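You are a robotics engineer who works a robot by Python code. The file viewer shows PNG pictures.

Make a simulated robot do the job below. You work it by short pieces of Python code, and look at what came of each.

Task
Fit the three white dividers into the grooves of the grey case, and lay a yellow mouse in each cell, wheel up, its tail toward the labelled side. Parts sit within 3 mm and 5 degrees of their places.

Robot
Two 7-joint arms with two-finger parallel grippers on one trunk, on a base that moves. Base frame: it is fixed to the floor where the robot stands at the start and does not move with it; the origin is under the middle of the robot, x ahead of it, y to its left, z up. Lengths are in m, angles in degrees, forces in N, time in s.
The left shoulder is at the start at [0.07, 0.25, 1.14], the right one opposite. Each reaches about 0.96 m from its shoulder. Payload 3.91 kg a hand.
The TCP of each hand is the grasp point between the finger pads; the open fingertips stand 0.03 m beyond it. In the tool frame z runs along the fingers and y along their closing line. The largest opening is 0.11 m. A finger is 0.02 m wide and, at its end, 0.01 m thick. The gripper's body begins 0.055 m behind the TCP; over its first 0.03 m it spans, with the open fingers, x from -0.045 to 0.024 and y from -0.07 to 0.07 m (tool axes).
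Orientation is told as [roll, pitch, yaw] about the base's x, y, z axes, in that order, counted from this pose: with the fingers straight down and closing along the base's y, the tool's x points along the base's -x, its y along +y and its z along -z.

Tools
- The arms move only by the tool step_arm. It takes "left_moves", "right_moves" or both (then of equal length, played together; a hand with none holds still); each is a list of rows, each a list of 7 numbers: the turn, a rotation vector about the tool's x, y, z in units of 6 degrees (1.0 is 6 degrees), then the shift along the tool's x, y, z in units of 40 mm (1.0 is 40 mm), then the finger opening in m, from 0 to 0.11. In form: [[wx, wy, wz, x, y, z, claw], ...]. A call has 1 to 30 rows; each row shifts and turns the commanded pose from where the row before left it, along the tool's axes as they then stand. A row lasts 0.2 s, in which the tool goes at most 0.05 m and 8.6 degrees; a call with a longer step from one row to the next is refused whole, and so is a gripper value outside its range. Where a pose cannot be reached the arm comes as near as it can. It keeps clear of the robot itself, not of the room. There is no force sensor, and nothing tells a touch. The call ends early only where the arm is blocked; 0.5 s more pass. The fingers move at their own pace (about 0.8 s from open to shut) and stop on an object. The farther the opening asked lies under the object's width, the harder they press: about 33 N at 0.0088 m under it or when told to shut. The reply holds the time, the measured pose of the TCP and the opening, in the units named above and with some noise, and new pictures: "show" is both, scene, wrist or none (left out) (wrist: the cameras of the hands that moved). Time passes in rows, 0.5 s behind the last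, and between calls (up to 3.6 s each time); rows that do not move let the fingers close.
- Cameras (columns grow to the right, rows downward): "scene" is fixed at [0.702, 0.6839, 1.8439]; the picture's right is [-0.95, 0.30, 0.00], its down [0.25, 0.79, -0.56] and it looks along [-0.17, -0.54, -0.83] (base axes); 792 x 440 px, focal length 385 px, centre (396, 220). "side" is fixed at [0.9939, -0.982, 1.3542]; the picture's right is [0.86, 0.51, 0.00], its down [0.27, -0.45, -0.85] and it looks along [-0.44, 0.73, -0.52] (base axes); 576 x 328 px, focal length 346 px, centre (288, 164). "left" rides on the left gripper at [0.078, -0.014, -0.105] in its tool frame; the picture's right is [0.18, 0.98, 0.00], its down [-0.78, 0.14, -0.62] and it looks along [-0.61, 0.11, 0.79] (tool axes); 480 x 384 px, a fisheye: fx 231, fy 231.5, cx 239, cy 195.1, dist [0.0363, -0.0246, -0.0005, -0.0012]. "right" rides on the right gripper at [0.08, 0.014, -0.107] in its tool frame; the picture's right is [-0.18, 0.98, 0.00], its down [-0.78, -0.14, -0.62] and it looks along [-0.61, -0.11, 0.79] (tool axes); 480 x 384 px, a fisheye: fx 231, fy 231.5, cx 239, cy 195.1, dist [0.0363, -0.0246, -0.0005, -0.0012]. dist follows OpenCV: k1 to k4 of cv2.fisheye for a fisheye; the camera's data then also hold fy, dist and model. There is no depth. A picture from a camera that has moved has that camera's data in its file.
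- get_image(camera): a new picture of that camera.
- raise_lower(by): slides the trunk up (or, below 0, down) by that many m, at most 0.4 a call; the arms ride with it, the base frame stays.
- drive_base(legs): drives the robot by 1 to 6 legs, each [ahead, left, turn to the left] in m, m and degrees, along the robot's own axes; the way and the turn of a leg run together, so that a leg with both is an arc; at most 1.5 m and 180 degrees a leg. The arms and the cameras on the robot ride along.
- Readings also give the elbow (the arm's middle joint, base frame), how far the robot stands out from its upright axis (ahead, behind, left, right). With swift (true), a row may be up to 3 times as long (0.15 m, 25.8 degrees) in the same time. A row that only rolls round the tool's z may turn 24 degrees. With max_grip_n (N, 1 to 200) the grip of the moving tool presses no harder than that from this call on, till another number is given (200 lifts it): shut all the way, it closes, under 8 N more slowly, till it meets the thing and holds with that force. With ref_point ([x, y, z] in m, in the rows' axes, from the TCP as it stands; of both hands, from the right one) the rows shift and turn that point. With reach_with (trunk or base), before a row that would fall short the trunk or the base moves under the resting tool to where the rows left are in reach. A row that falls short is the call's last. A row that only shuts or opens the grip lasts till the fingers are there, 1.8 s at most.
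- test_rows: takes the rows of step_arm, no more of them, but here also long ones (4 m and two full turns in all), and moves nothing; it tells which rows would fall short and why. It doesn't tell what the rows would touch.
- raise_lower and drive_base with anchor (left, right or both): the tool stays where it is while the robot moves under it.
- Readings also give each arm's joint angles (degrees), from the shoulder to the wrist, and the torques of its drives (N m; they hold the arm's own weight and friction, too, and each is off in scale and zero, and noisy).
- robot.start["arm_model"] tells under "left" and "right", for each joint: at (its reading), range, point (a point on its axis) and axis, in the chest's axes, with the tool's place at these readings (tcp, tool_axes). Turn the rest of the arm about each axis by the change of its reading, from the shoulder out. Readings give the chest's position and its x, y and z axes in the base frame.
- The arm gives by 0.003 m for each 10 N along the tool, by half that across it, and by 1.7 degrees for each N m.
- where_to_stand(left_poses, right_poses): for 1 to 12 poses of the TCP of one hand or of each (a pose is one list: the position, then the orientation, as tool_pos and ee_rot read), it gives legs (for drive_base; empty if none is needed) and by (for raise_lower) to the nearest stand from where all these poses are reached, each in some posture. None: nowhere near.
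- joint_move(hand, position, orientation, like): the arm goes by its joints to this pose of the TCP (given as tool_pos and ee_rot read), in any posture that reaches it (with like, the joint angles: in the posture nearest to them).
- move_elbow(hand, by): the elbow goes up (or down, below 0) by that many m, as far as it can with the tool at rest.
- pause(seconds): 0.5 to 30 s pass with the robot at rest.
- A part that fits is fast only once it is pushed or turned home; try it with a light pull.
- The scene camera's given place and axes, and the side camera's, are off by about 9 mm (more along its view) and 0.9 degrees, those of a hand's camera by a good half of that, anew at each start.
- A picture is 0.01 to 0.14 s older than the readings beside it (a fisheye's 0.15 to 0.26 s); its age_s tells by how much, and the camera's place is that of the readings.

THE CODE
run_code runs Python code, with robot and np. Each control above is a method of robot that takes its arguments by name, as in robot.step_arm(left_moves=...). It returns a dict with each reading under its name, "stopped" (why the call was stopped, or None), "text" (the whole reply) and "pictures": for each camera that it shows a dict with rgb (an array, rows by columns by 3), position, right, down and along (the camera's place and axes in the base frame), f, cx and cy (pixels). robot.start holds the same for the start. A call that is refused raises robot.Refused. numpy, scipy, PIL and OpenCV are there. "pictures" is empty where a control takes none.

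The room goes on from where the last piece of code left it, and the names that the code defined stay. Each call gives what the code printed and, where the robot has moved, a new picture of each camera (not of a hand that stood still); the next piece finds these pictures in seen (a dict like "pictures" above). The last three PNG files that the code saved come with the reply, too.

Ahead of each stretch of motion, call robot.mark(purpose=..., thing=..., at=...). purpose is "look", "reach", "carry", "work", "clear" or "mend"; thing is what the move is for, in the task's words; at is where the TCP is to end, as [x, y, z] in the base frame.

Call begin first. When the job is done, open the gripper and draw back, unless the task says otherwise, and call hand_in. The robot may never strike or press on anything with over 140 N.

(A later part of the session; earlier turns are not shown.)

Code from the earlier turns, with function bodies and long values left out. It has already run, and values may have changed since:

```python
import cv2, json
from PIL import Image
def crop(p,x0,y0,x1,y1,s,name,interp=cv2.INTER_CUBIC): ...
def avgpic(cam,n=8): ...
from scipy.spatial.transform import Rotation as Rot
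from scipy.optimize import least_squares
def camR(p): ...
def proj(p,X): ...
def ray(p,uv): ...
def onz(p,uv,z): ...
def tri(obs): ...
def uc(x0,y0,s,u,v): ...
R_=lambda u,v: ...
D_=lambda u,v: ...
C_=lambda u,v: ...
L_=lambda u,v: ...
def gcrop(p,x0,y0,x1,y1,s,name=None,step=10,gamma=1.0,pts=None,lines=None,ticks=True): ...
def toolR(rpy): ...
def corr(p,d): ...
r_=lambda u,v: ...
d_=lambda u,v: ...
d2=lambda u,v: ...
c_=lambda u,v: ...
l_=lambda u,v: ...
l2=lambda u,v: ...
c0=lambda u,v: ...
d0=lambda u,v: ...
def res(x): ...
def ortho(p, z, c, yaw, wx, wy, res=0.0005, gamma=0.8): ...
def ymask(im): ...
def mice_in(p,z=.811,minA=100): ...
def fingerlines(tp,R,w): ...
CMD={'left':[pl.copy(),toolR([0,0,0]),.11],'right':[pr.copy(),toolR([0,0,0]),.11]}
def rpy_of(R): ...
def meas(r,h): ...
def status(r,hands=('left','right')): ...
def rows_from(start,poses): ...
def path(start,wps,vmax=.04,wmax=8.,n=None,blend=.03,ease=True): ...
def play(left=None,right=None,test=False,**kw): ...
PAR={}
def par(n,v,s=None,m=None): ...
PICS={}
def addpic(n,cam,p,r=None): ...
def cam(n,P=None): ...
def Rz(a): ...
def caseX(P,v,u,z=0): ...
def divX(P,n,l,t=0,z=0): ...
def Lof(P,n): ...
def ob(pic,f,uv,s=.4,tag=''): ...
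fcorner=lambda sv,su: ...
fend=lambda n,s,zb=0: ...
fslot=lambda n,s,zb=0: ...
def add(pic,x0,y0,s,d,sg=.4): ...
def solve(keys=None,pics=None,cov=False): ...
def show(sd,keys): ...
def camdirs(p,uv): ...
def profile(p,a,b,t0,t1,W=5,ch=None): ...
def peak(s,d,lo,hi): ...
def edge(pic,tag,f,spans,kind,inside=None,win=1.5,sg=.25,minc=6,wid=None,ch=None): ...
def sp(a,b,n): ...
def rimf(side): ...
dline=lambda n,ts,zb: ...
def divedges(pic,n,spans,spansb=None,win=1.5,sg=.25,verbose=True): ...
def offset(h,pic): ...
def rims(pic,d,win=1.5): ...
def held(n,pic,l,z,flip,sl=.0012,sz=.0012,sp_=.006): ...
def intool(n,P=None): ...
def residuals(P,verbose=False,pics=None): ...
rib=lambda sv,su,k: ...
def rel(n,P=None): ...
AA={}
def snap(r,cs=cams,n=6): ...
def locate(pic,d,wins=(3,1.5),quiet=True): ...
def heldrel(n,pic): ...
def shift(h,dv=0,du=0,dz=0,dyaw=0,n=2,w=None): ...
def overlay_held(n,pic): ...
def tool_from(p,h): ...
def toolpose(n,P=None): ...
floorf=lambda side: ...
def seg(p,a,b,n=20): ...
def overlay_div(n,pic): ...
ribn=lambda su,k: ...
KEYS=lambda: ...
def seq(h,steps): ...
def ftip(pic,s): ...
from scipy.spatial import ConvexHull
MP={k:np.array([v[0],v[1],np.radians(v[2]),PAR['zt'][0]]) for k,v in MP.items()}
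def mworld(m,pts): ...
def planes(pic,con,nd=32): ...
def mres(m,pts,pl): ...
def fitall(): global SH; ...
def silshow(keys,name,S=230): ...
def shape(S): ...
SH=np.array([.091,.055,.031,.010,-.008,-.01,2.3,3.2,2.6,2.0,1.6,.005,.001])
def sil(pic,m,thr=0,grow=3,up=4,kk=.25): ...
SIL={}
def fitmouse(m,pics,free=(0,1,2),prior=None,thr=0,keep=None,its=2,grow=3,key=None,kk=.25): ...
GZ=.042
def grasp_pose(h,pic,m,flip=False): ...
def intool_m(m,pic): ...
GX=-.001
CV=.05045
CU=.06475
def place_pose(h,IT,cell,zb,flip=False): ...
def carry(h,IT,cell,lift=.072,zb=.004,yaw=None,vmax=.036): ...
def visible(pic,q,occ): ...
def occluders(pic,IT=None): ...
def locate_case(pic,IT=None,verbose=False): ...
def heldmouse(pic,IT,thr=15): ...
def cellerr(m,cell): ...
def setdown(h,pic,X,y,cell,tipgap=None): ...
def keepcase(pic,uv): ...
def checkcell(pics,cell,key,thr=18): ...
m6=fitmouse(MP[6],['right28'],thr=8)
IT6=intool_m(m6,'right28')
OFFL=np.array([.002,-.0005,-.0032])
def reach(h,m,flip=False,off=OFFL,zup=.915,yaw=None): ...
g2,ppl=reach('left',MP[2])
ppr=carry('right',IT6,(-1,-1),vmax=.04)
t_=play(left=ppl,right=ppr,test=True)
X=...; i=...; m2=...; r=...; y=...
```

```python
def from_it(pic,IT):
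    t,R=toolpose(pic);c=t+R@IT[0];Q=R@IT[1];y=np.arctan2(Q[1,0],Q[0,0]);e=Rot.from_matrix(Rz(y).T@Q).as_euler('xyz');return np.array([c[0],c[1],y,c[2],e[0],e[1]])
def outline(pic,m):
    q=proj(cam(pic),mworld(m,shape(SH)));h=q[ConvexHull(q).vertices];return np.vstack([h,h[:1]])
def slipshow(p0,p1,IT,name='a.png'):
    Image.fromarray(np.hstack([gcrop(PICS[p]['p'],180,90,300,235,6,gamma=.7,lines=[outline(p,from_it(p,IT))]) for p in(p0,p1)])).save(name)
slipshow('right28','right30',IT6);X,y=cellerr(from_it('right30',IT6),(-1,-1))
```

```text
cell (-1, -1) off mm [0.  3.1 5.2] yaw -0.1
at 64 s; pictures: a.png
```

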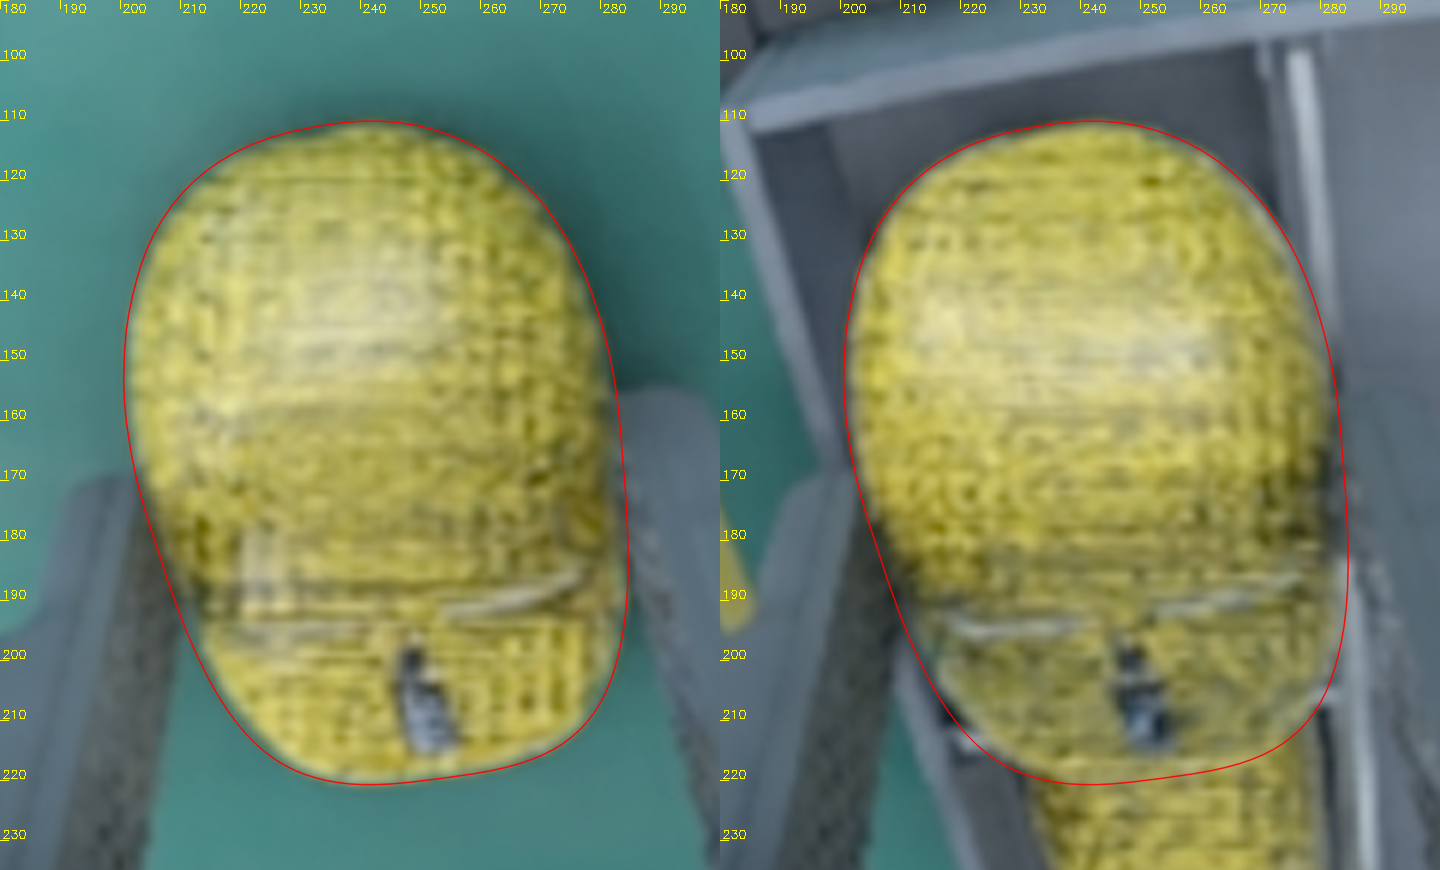

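```python
def setdown_rows(h,pic,X,y,cell):
    t,R=toolpose(pic);gap=.0017 if cell[1] else 0.
    dz=-(t[2]-.03-PAR['case'][3]-gap)
    pp=seq(h,[(-X[0],-X[1],dz*.25,-y,2 if np.hypot(X[0],X[1])>.0015 else 1),(0,0,dz*.75,0,3)]);q=pp[-1]
    return pp+[q,q,(q[0],q[1],.066)]
def close_rows(h,m,pic,n):
    t,R=toolpose(pic);g=np.array([m[0],m[1],m[3]])+Rz(m[2])@[GX,0,GZ-.0005];d=g-t
    p,Q,w=CMD[h];return [(p+d,Q,.066)]+[(p+d,Q,0.)]*(n-1)
ppr=setdown_rows('right','right30',X*.9,y,(-1,-1));ppl=close_rows('left',m2,'left30',len(ppr))
r=play(left=ppl,right=ppr,max_grip_n=15);status(r)
i=snap(r);print(i)
locate_case(f'right{i}');checkcell([f'right{i}'],(-1,-1),16,thr=5)
m2=fitmouse(m2,[f'left{i}'],key=2,kk=.35,thr=8);IT2=intool_m(m2,f'left{i}');MP[2]=m2
gcrop(AA[i]['right'],130,40,400,260,5,'a.png',gamma=.7)
silshow([(16,f'right{i}'),(2,f'left{i}')],'b.png',600)
```

```text
t 66.0 stopped None
left [0.5387, 0.3134, 0.8398] [0.0, 0.3, 22.4] w 0.0537 | cmd [0.5404 0.3128 0.8376] [ 0.    0.   22.19]
   q [61.7, 80.9, -78.9, 129.0, 75.9, -79.7, 71.3] tq [8.99, 7.85, 6.81, 3.36, -0.06, -0.07, 0.31] el [0.2819, 0.5749, 1.1027]
right [0.5403, -0.0938, 0.8743] [-0.4, 0.0, 17.9] w 0.0661 | cmd [ 0.5413 -0.0949  0.8729] [ 0.    0.   18.08]
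   q [76.9, 23.9, -89.6, 122.9, -103.0, 92.7, -99.1] tq [17.97, -1.04, 9.09, 2.15, -0.06, 0.02, -0.07] el [0.5732, -0.4622, 1.0549]
31
right31 noise [-0.5  0.5  0.2  0.   0.2 -0.6] n 16
mouse [ 0.545  -0.0895  0.8041] yaw 14.2 tilt [] rms 0.95 bias -0.47
cell (-1, -1) off mm [  3.4   1.3 -39.8] yaw -3.7
mouse [0.5389 0.3137 0.8007] yaw 22.5 tilt [] rms 0.79 bias 0.84
in tool [-0.9  0.2 40. ] rpy [ 0.1 -0.3  0.1]
at 66 s; pictures: scene, right, left, side, a.png, b.png
```

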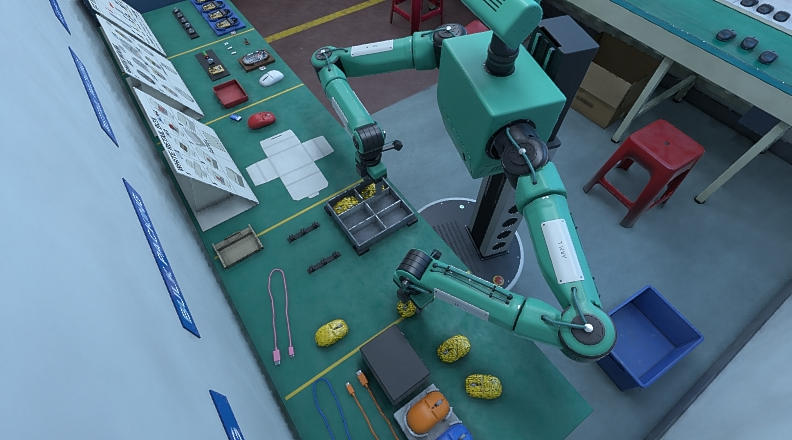

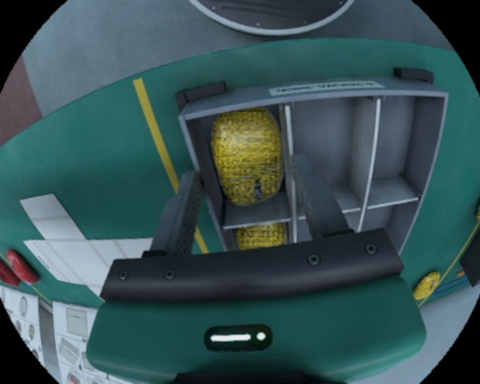

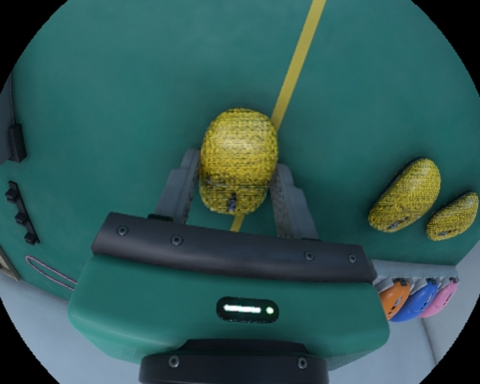

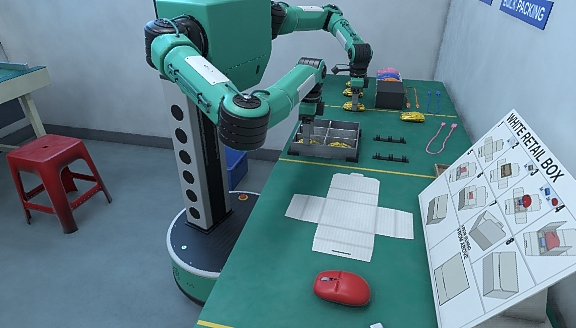

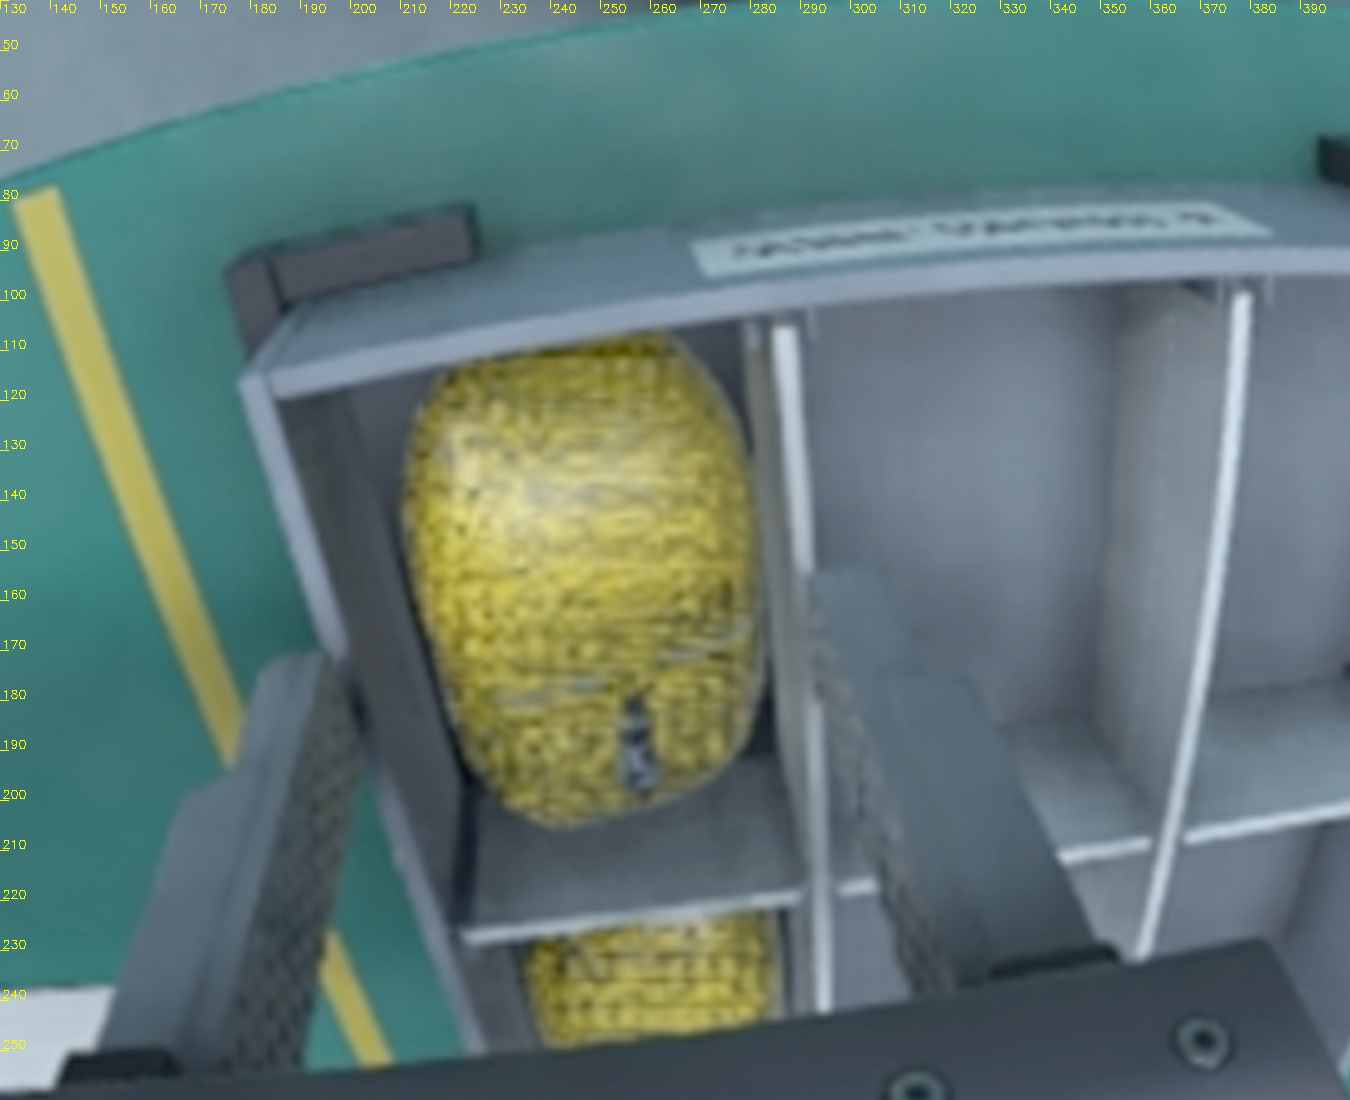

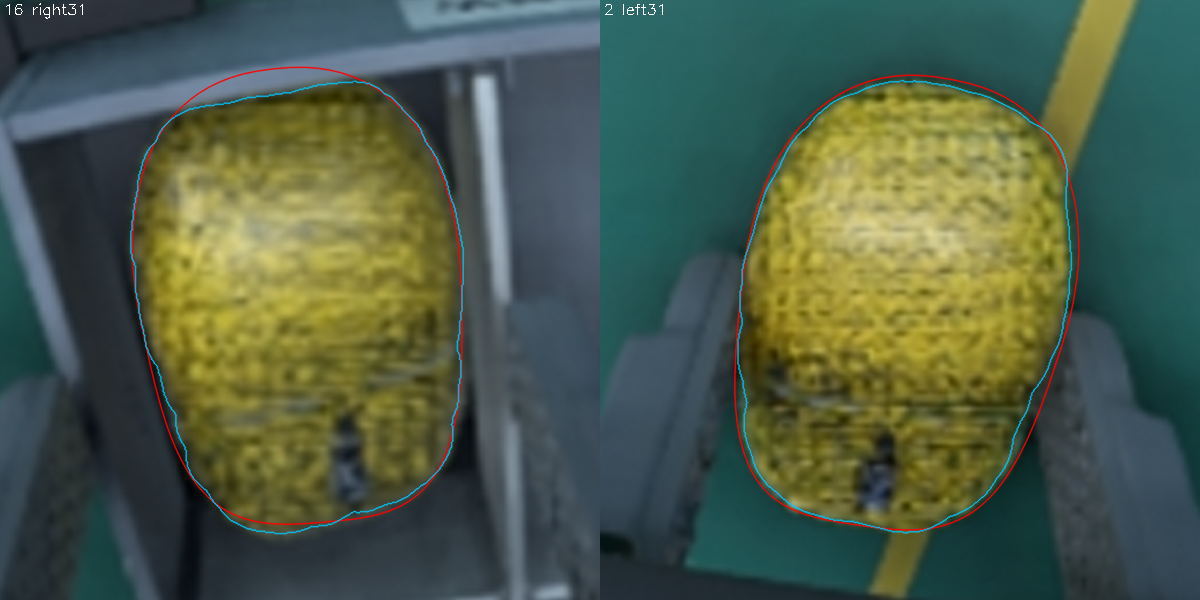

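```python
i=snap(r);print(i)
locate_case(f'right{i}');checkcell([f'right{i}'],(-1,-1),16,thr=5)
a=gcrop(AA[i]['right'],180,90,320,250,5,gamma=.7);b=gcrop(AA[31]['right'],180,90,320,250,5,gamma=.7)
Image.fromarray(np.hstack([b,a])).save('a.png')
gcrop(AA[i]['scene'],320,160,425,260,12,'b.png',gamma=.8)
gcrop(AA[i]['side'],280,100,380,170,12,'c.png',gamma=.8)
```

```text
32
right32 noise [-0.5  0.5  0.2  0.   0.2 -0.6] n 16
mouse [ 0.5449 -0.0895  0.8041] yaw 14.2 tilt [] rms 0.96 bias -0.47
cell (-1, -1) off mm [  3.4   1.3 -39.8] yaw -3.6
at 66 s; pictures: a.png, b.png, c.png
```

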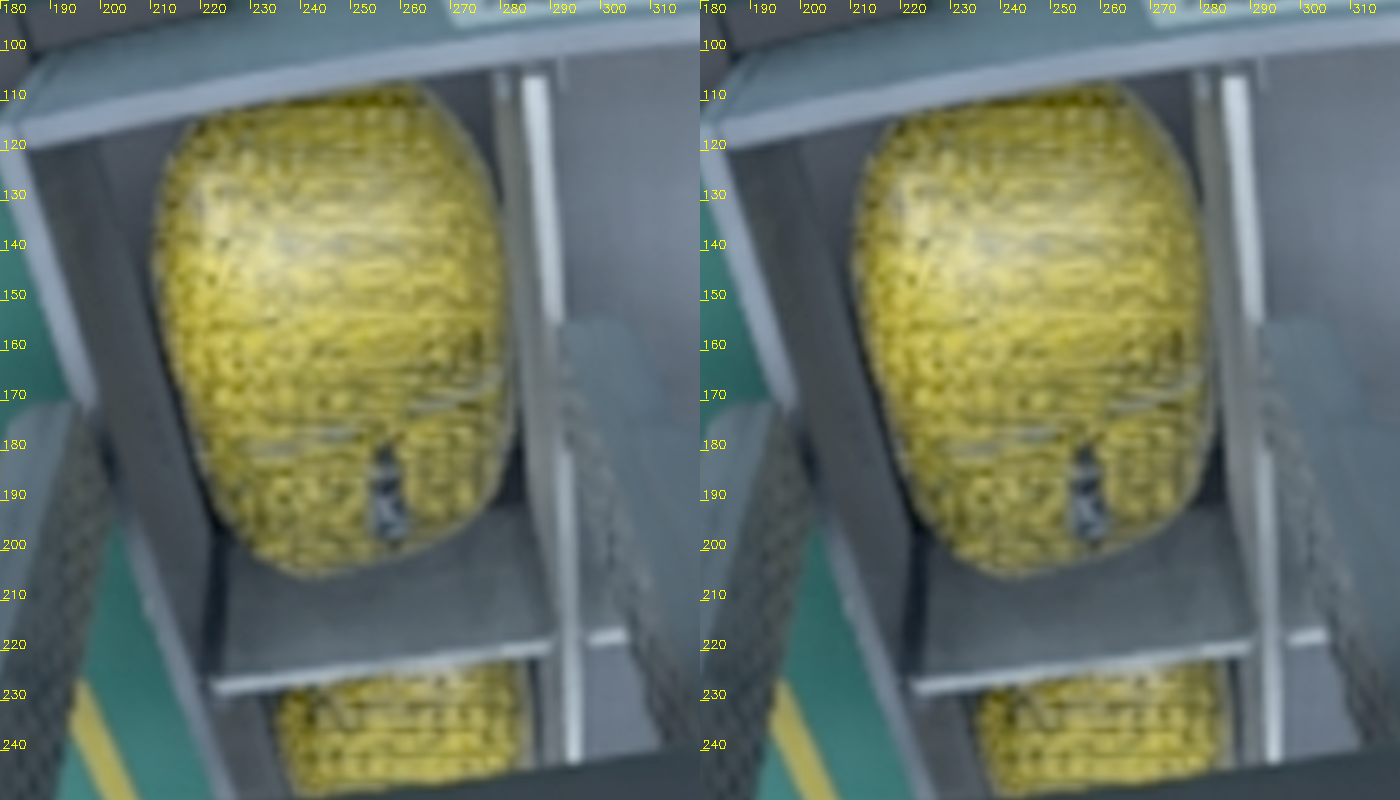

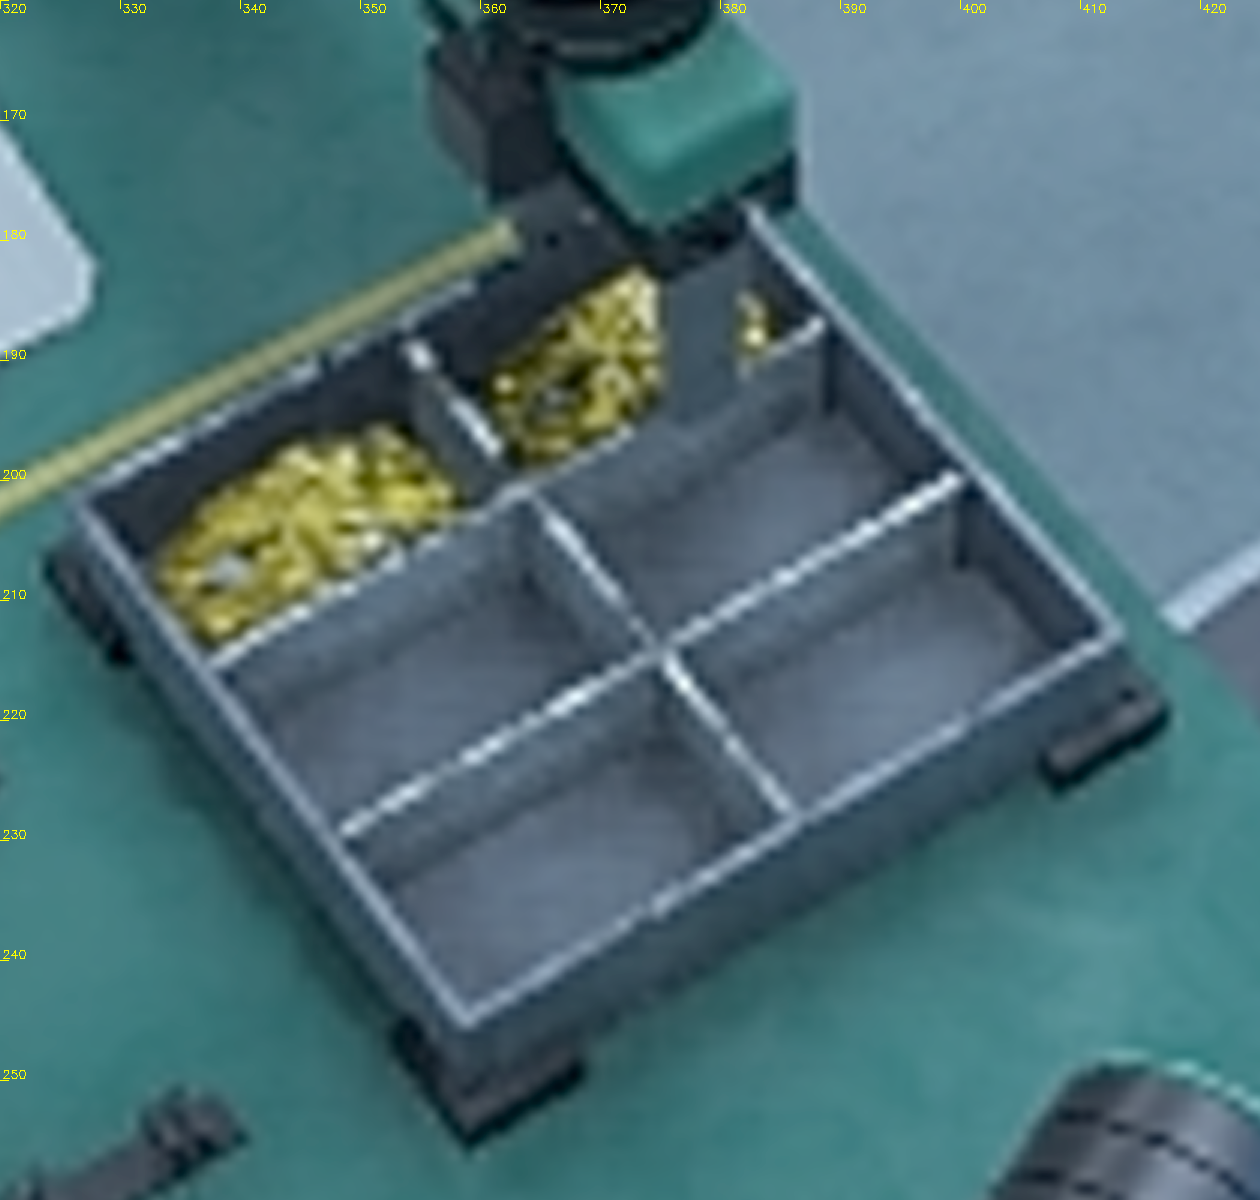

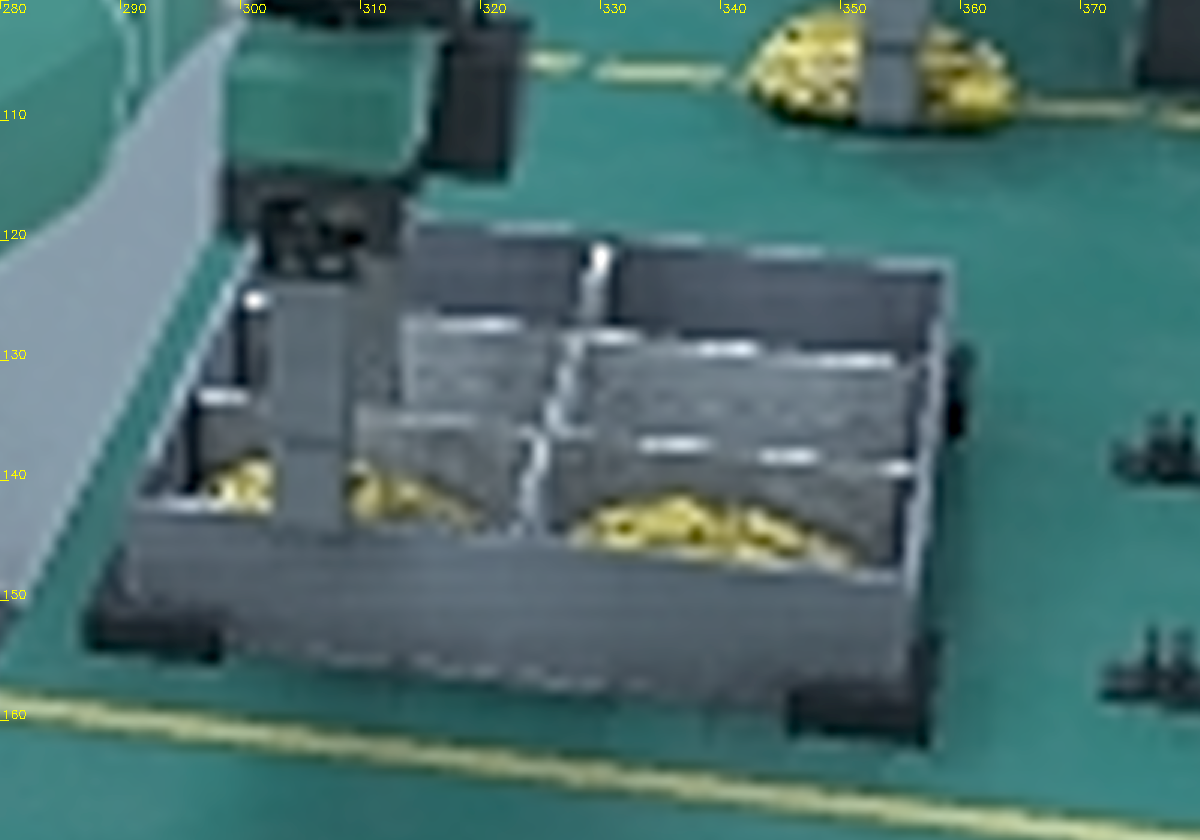

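```python
m1a=fitmouse(MP[1],['left20']);m1b=fitmouse(MP[1],['left26']);m3=fitmouse(MP[3],['left25']);m6b=fitmouse(MP[6],['right27'])
FO=[('left20',m1a,(231.7,165.6),(233.8,152.8)),('left26',m1b,(230.8,204.3),(234.3,192.3)),('right27',m6b,(250.5,211),(247.6,200.2)),('left25',m3,(357.8,190.5),(362,202.3))]
FEAT=[]
for j in(2,3):
    s=least_squares(lambda x:np.concatenate([proj(cam(o[0]),mworld(o[1],np.array([[x[0],0,x[1]]])))[0]-o[j] for o in FO]),[.025,.025],x_scale=.001);FEAT.append([s.x[0],0,s.x[1]]);print(s.x,s.fun)
FEAT=np.array(FEAT)
def fit6(m,pic,feat,thr=5,key=16,prior=(.01,.01,.2,.01,.3,.3),verbose=True):
    m=np.r_[m[:4],0,0] if len(m)==4 else m.copy();m0=m.copy();pts=shape(SH);p=cam(pic)
    for it_ in range(2):
        c=sil(pic,m,thr,grow=5);pl=planes(pic,c,64);s=keepcase(pic,pl[4]);pl=(pl[0][s],pl[1][s],pl[2],pl[3],pl[4][s]);SIL[key,pic]=(c,pl)
        f=lambda x:np.concatenate([(mres(x[:6],pts,pl)-x[6])/.7,[(x[6]-.4)/.3],((proj(p,mworld(x[:6],FEAT))-feat)/.5).ravel(),(x[:6]-m0)/np.array(prior)])
        so=least_squares(f,np.r_[m,.4],loss='soft_l1',x_scale=[.001,.001,.02,.001,.02,.02,.3]);m=so.x[:6]
    sd=np.sqrt(np.diag(np.linalg.inv(so.jac.T@so.jac)));MP[key]=m
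    print('roll,pitch',np.round(np.degrees(m[4:]),1),'+-',np.round(np.degrees(sd[4:6]),1),'z +-',round(sd[3]*1000,1),'rms',round(np.sqrt(np.mean(so.fun**2)),2));return m
m=fit6(MP[16],'right32',[(257.7,192.3),(256.8,181)]);cellerr(m,(-1,-1))
m_=fit6(MP[11],'left29',[(231,181.5),(233.7,171)],key=11,thr=2);cellerr(m_,(1,-1))
silshow([(16,'right32'),(11,'left29')],'a.png',700)
```

```text
mouse [0.655  0.2011 0.8007] yaw -25.4 tilt [] rms 0.17 bias 0.32
mouse [0.6557 0.2023 0.8007] yaw -26.1 tilt [] rms 0.3 bias 0.16
mouse [0.772  0.3302 0.8007] yaw 195.2 tilt [] rms 0.33 bias -0.0
mouse [ 0.7304 -0.6027  0.8007] yaw -47.8 tilt [] rms 0.27 bias 0.45
[0.0263 0.0217] [ 0.313  -0.5869 -0.8327 -0.1908 -0.1097  0.547  -0.0383 -0.066 ]
[0.0103 0.0271] [ 0.9324  0.6092 -0.6468 -0.0349 -0.4804 -0.3083 -0.2523  0.1913]
roll,pitch [-15.3   0.5] +- [0.8 0.8] z +- 1.1 rms 0.57
cell (-1, -1) off mm [  1.2  -0.1 -35.3] yaw -1.0
roll,pitch [0.2 1.4] +- [0.9 0.9] z +- 1.3 rms 0.37
cell (1, -1) off mm [  0.5   0.6 -39.9] yaw 0.0
at 66 s; pictures: a.png
```

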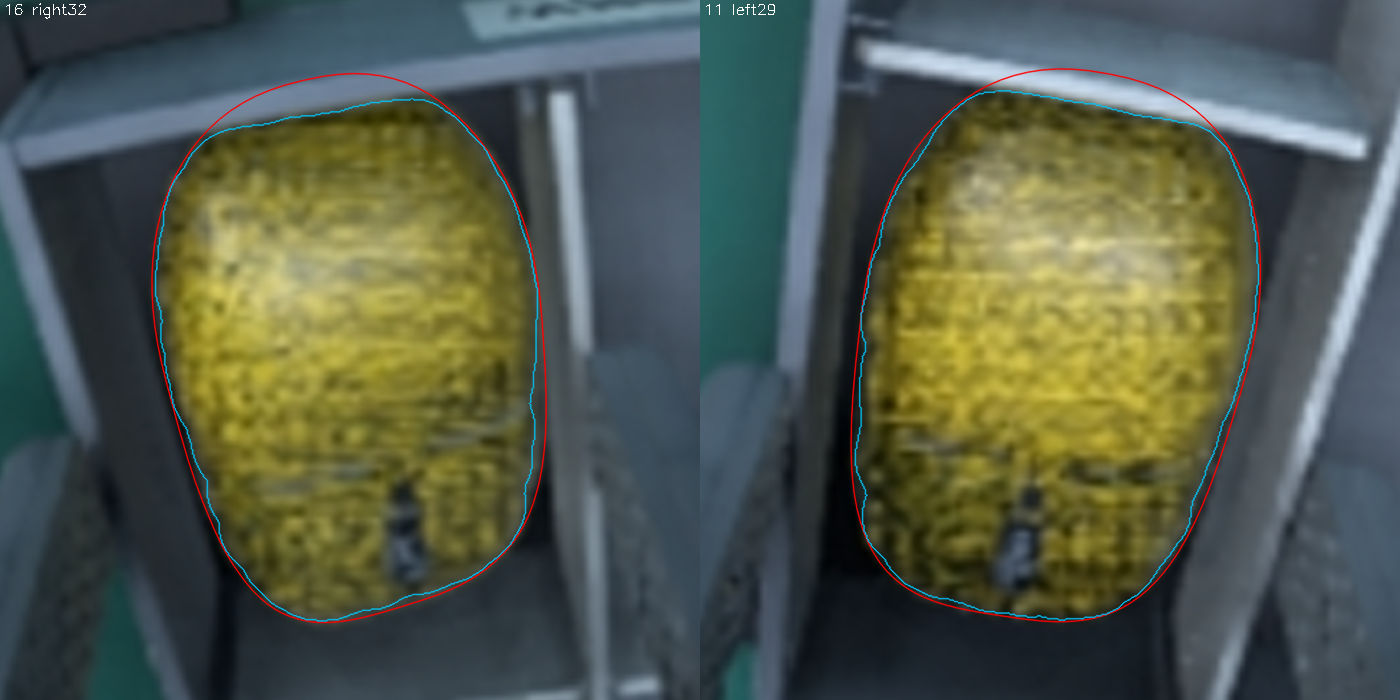

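```python
r=robot.pause(seconds=.5);status(r)
i=snap(r);print(i)
a=gcrop(AA[i]['right'],180,90,320,250,5,gamma=.7);b=gcrop(AA[31]['right'],180,90,320,250,5,gamma=.7)
Image.fromarray(np.hstack([b,a])).save('a.png')
```

```text
t 66.5 stopped None
left [0.5388, 0.3133, 0.8398] [0.0, 0.3, 22.4] w 0.0537 | cmd [0.5404 0.3128 0.8376] [ 0.    0.   22.19]
   q [61.7, 80.9, -78.9, 129.0, 75.9, -79.8, 71.3] tq [10.18, 7.05, 7.21, 3.93, -0.07, -0.11, 0.28] el [0.2819, 0.5749, 1.1027]
right [0.5404, -0.0938, 0.8742] [-0.4, 0.0, 17.9] w 0.0661 | cmd [ 0.5413 -0.0949  0.8729] [ 0.    0.   18.08]
   q [76.9, 23.9, -89.6, 122.9, -103.0, 92.7, -99.1] tq [17.18, -0.75, 8.99, 1.39, -0.13, -0.18, -0.11] el [0.5732, -0.4622, 1.0549]
33
at 67 s; pictures: scene, side, a.png
```

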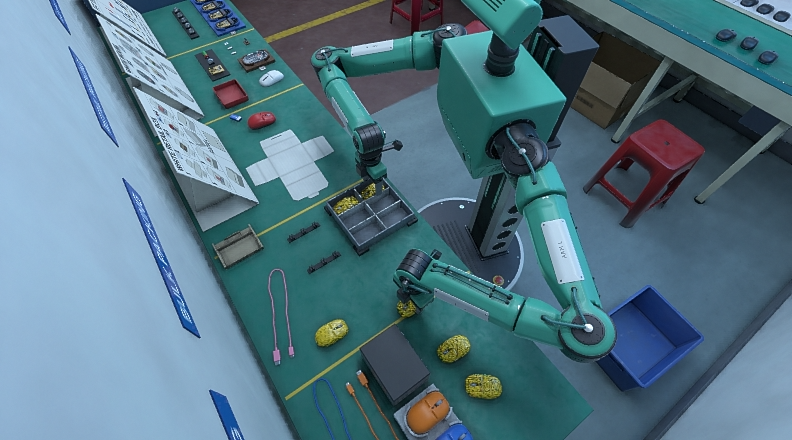

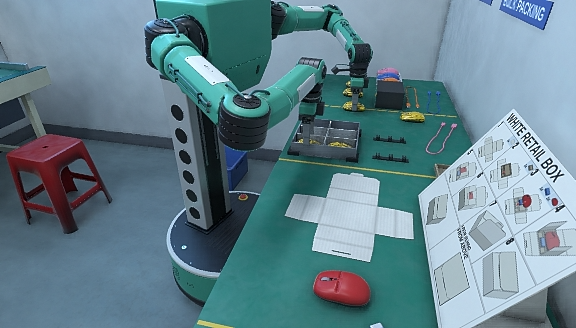

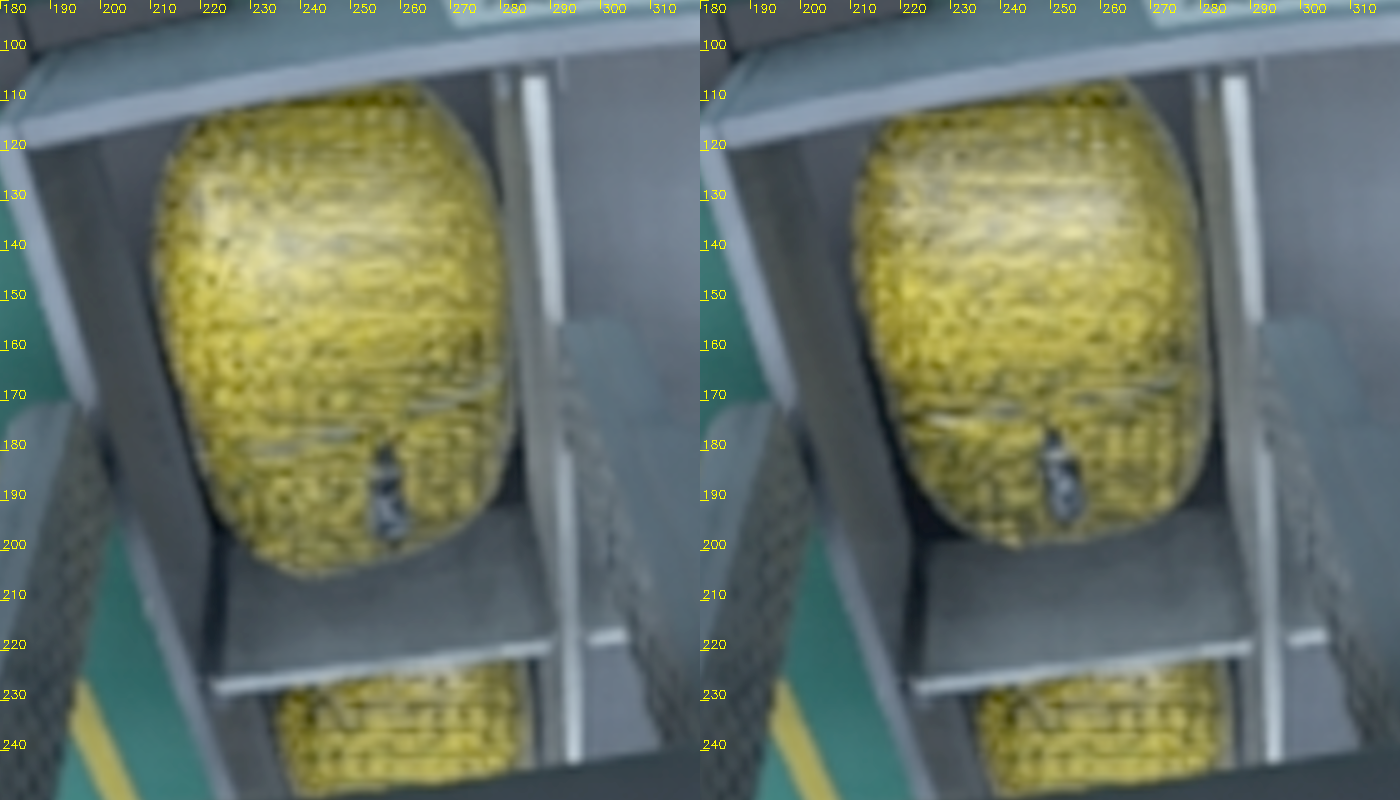

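```python
locate_case('right33');X0_=caseX(PAR,-CV,-CU,-.04)
m=fit6(np.array([X0_[0],X0_[1],PAR['case'][2],X0_[2]]),'right33',[(180+362/5,90+486/5),(180+351/5,90+436/5)]);X,y=cellerr(m,(-1,-1))
if np.hypot(X[0],X[1])<.0028 and abs(y)<4 and np.abs(np.degrees(m[4:])).max()<4:
    p0=CMD['right'][0];e0=list(rpy_of(CMD['right'][1]))
    ppr=path(CMD['right'],[(p0+[0,0,.045],e0,.07),([.60,-.31,.98],e0,.08)],vmax=.036,blend=.025)
    ppl=carry('left',IT2,(1,0))
    t_=play(left=ppl,right=ppr,test=True)
    if 'every row' in t_['text']:
        r=play(left=ppl,right=ppr);status(r)
        i=snap(r);print(i)
        locate_case(f'left{i}',IT2);X,y=cellerr(from_it(f'left{i}',IT2),(1,0));slipshow('left33',f'left{i}',IT2)
```

```text
right33 noise [-0.5  0.5  0.2 -0.1  0.2 -0.5] n 16
roll,pitch [1.  0.7] +- [0.9 0.8] z +- 1.6 rms 0.7
cell (-1, -1) off mm [  1.8   2.1 -43.1] yaw -0.5
every row is in reach
t 70.4 stopped None
left [0.6183, 0.0013, 0.8847] [-0.1, 0.2, 17.5] w 0.0537 | cmd [0.62   0.0009 0.883 ] [ 0.    0.   17.49]
   q [71.0, 29.9, -78.8, 115.0, 75.6, -97.9, 99.9] tq [20.59, 1.18, 7.98, 3.53, 0.03, -0.12, 0.27] el [0.5468, 0.3627, 1.027]
right [0.5969, -0.3078, 0.9805] [0.0, 0.0, 18.1] w 0.0803 | cmd [ 0.6  -0.31  0.98] [ 0.    0.   18.08]
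   q [85.1, 57.0, -78.8, 126.1, -88.1, 97.2, -129.0] tq [15.23, 0.01, 9.32, -0.35, -0.04, -0.09, 0.04] el [0.4406, -0.6439, 1.1232]
34
left34 noise [-1.4 -0.3 -0.5  0.6  0.7 -0.2] n 20
cell (1, 0) off mm [0.1 0.9 1.6] yaw -0.2
at 70 s; pictures: scene, right, left, side, a.png
```

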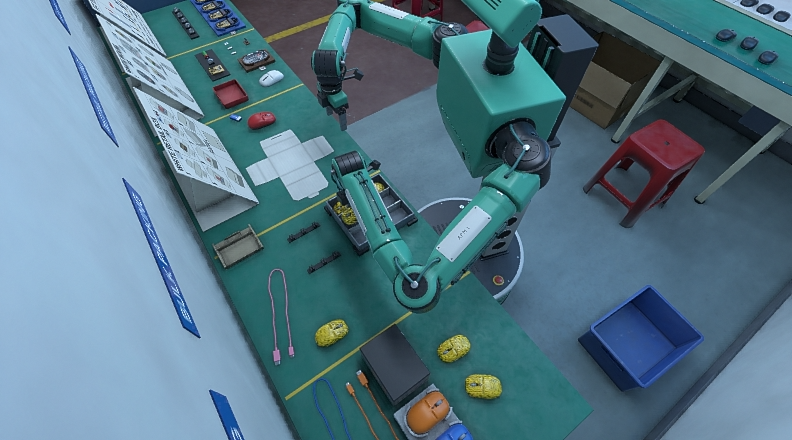

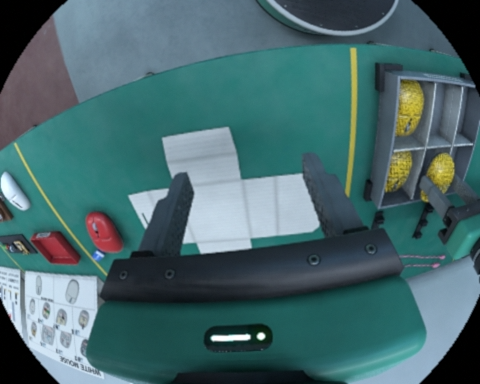

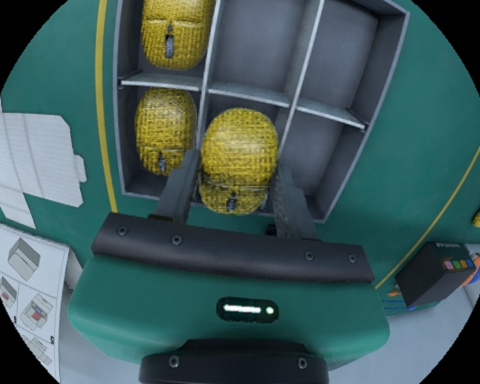

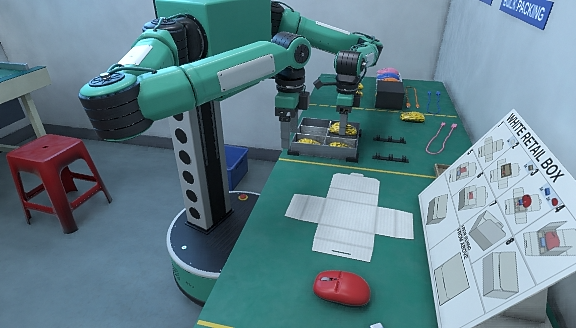

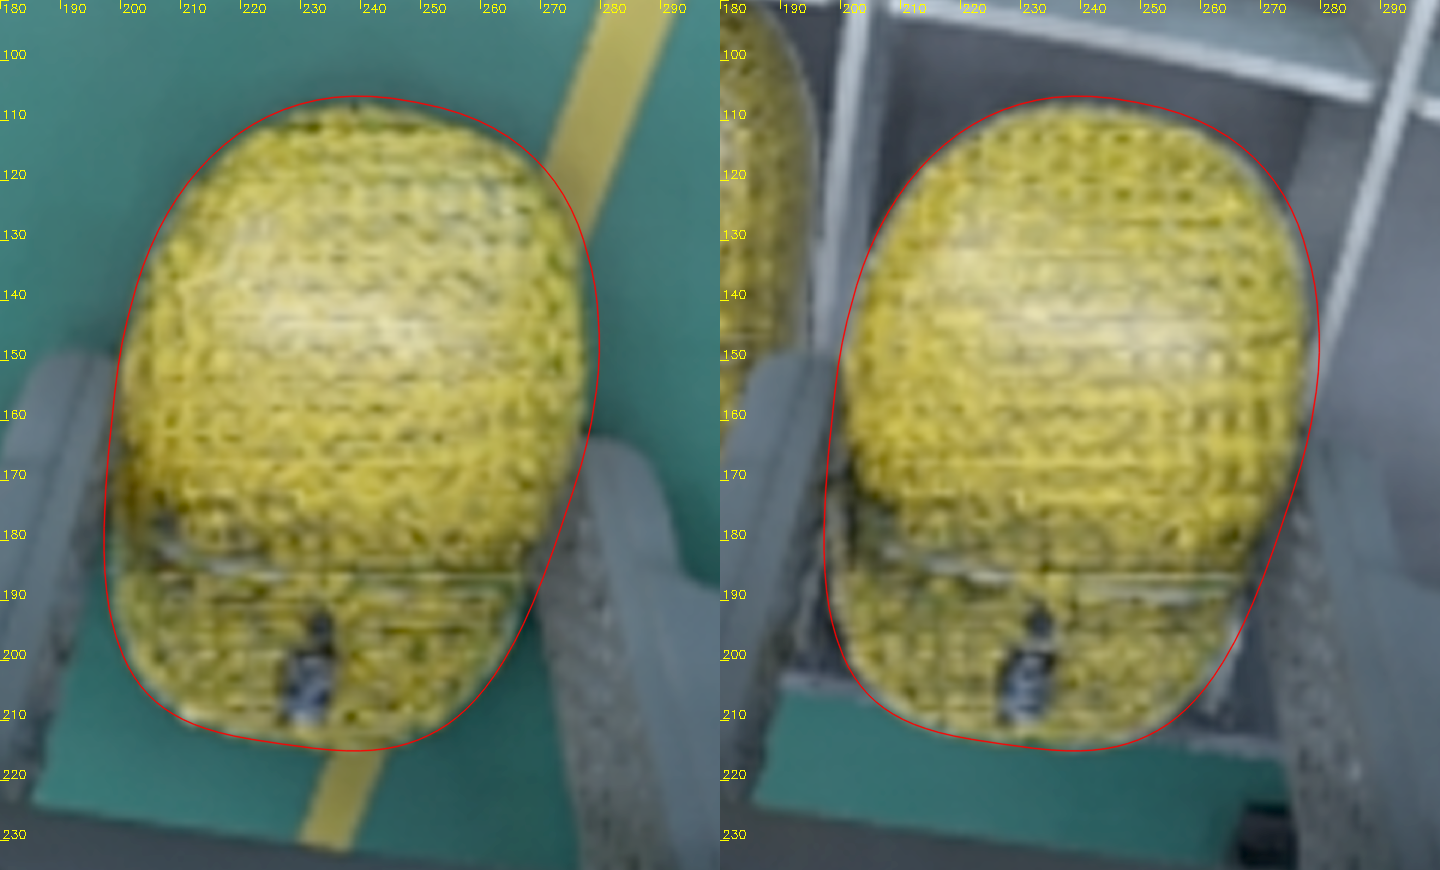

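```python
def findfeat(pic,m,show=None):
    """wheel and button: the non-yellow blob near the predicted place, matched by its long axis"""
    p=cam(pic);q=proj(p,mworld(m,FEAT));return q
ppl=setdown_rows('left','left34',X*.9,y,(1,0));ppl+=[ppl[-1]]
r=play(left=ppl);status(r,['left'])
i=snap(r);print(i)
locate_case(f'left{i}');checkcell([f'left{i}'],(1,0),12,thr=3)
pic=f'left{i}'
def nominal(cell): X=caseX(PAR,cell[0]*CV,cell[1]*CU,-.0398);return np.array([X[0],X[1],PAR['case'][2],X[2]])
def nomshow(pic,cells,box,s,name,gamma=.7):
    p=cam(pic);gcrop(p,*box,s,name,gamma=gamma,lines=[outline(pic,nominal(c)) for c in cells],pts=[u for c in cells for u in proj(p,mworld(nominal(c),FEAT))])
nomshow(pic,[(1,0),(1,-1),(-1,-1)],(100,0,320,230),6,'a.png')
```

```text
t 72.2 stopped None
left [0.6177, 0.0008, 0.8718] [-0.1, 0.2, 18.1] w 0.0656 | cmd [0.6201 0.0001 0.8713] [ 0.    0.   17.72]
   q [70.0, 29.9, -79.4, 114.6, 74.3, -97.1, 100.0] tq [20.61, 0.98, 7.59, 3.73, 0.02, -0.07, 0.35] el [0.5452, 0.3611, 1.0216]
35
left35 noise [-1.   0.9 -1.   0.3  0.8 -0.1] n 20
mouse [0.6188 0.0014 0.8041] yaw 18.6 tilt [] rms 0.34 bias 0.83
cell (1, 0) off mm [  0.7   0.5 -39.8] yaw 0.7
at 72 s; pictures: scene, left, side, a.png
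```

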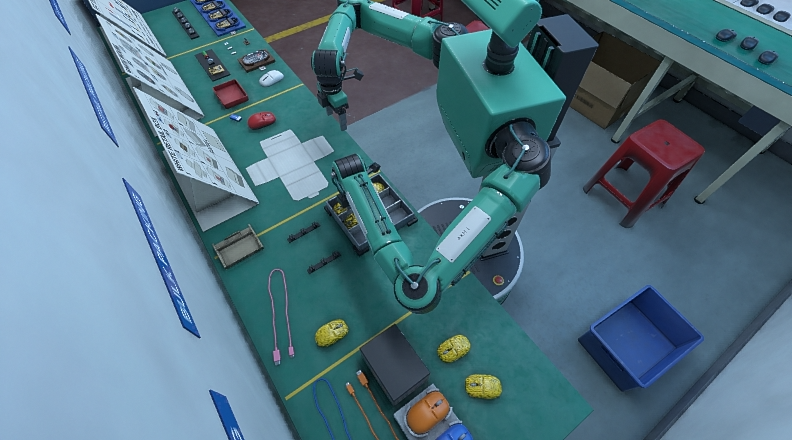

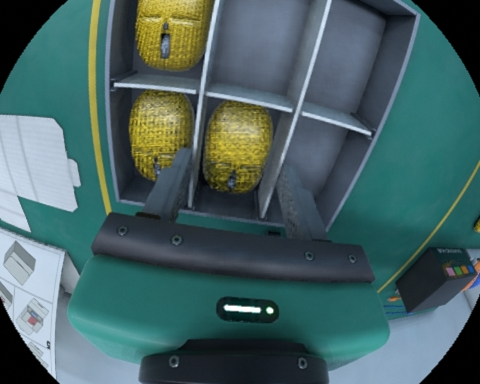

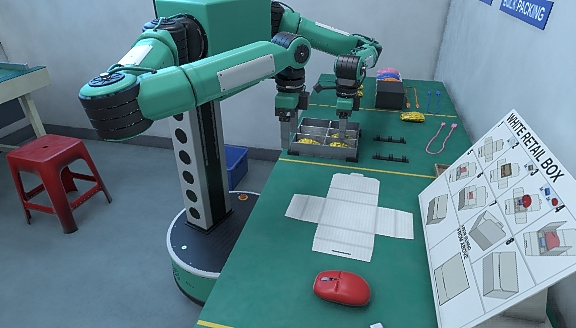

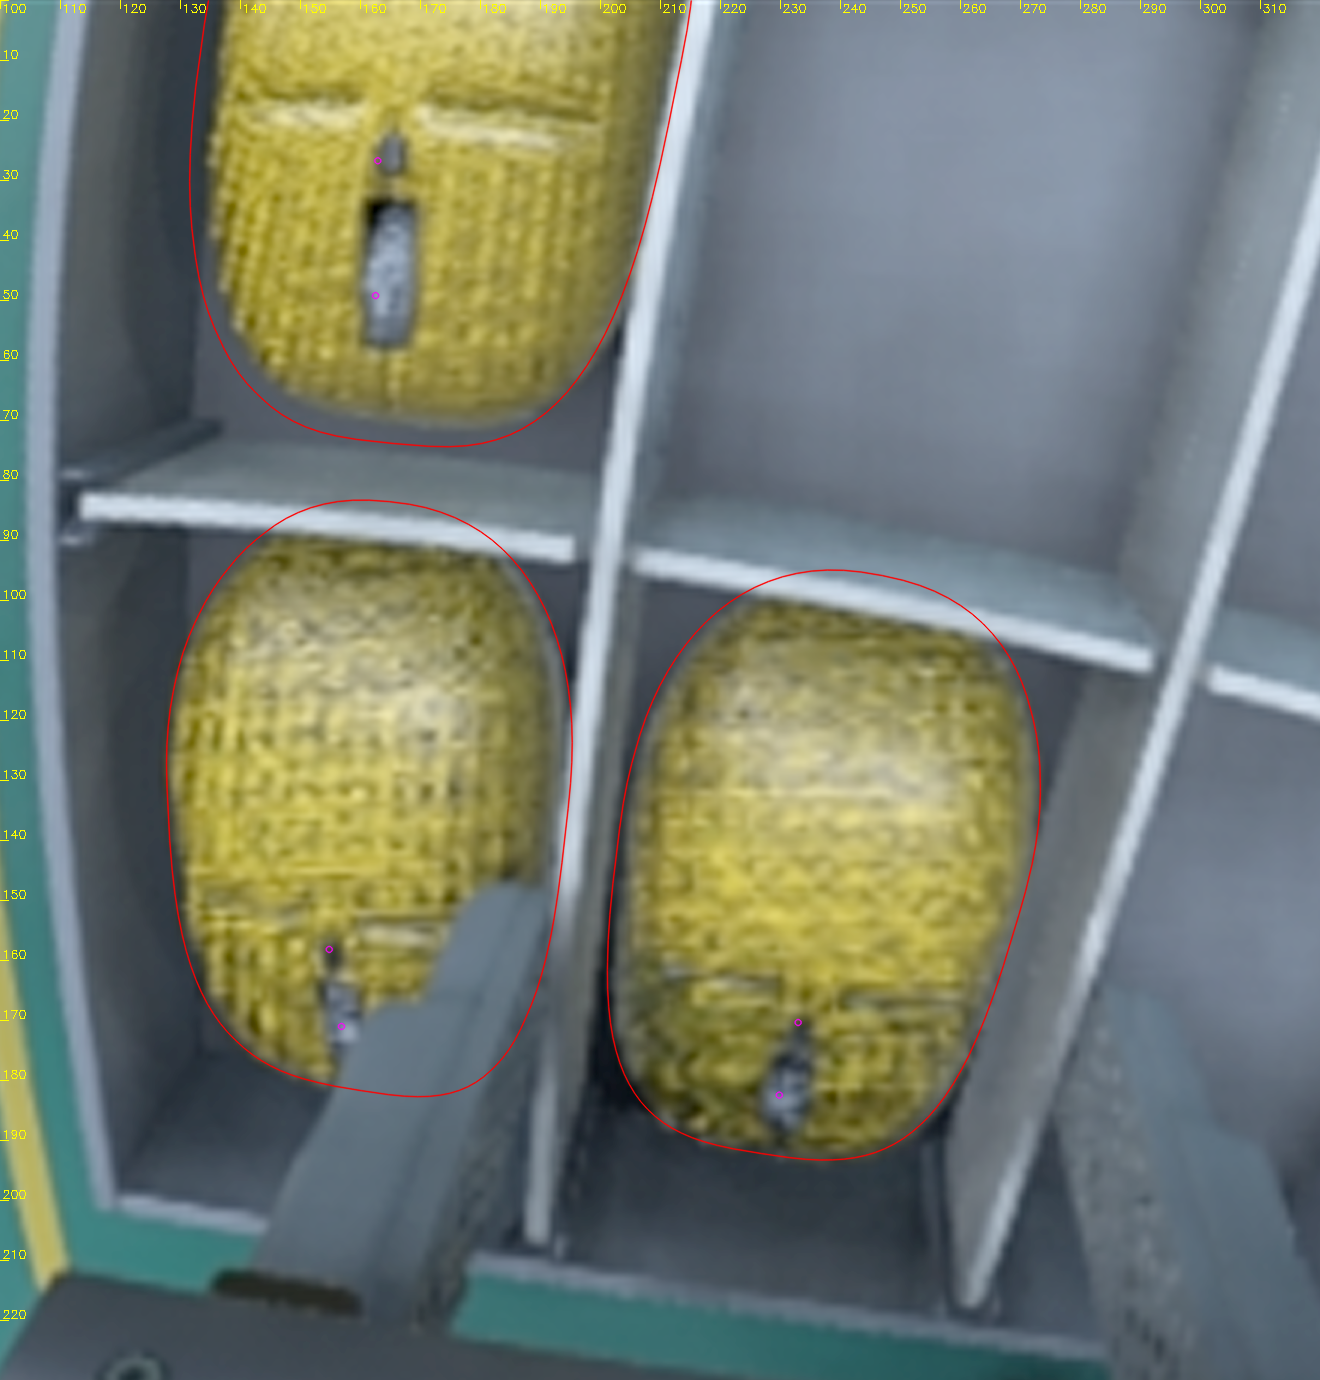

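```python
OFFL=np.array([.0022,0,-.0038])
g,ppl=reach('left',MP[4],off=OFFL)
robot.mark(purpose='reach',thing='yellow mouse',at=[float(x) for x in g])
t_=play(left=ppl,test=True)
if 'every row' in t_['text']:
    r=play(left=ppl);status(r,['left'])
    i=snap(r);print(i)
    m4=fitmouse(MP[4],[f'left{i}'],key=4);intool_m(m4,f'left{i}');print(CMD['left'][0]-toolpose(f'left{i}')[0])
```

```text
every row is in reach
t 77.2 stopped None
left [0.4705, 0.4672, 0.8408] [-0.2, 0.0, 7.7] w 0.0719 | cmd [0.4741 0.4669 0.8389] [0.   0.   7.64]
   q [57.1, 103.7, -81.0, 123.3, 83.5, -66.4, 29.2] tq [1.76, 11.17, 6.82, 1.53, -0.28, -0.05, 0.23] el [0.1476, 0.5743, 1.1813]
36
mouse [0.4737 0.4663 0.8007] yaw 9.6 tilt [] rms 0.29 bias 0.17
in tool [-2.4 -1.2 42.2] rpy [ 0.4 -0.   1.9]
[ 0.0029 -0.0006 -0.004 ]
at 77 s; pictures: scene, left, side
```

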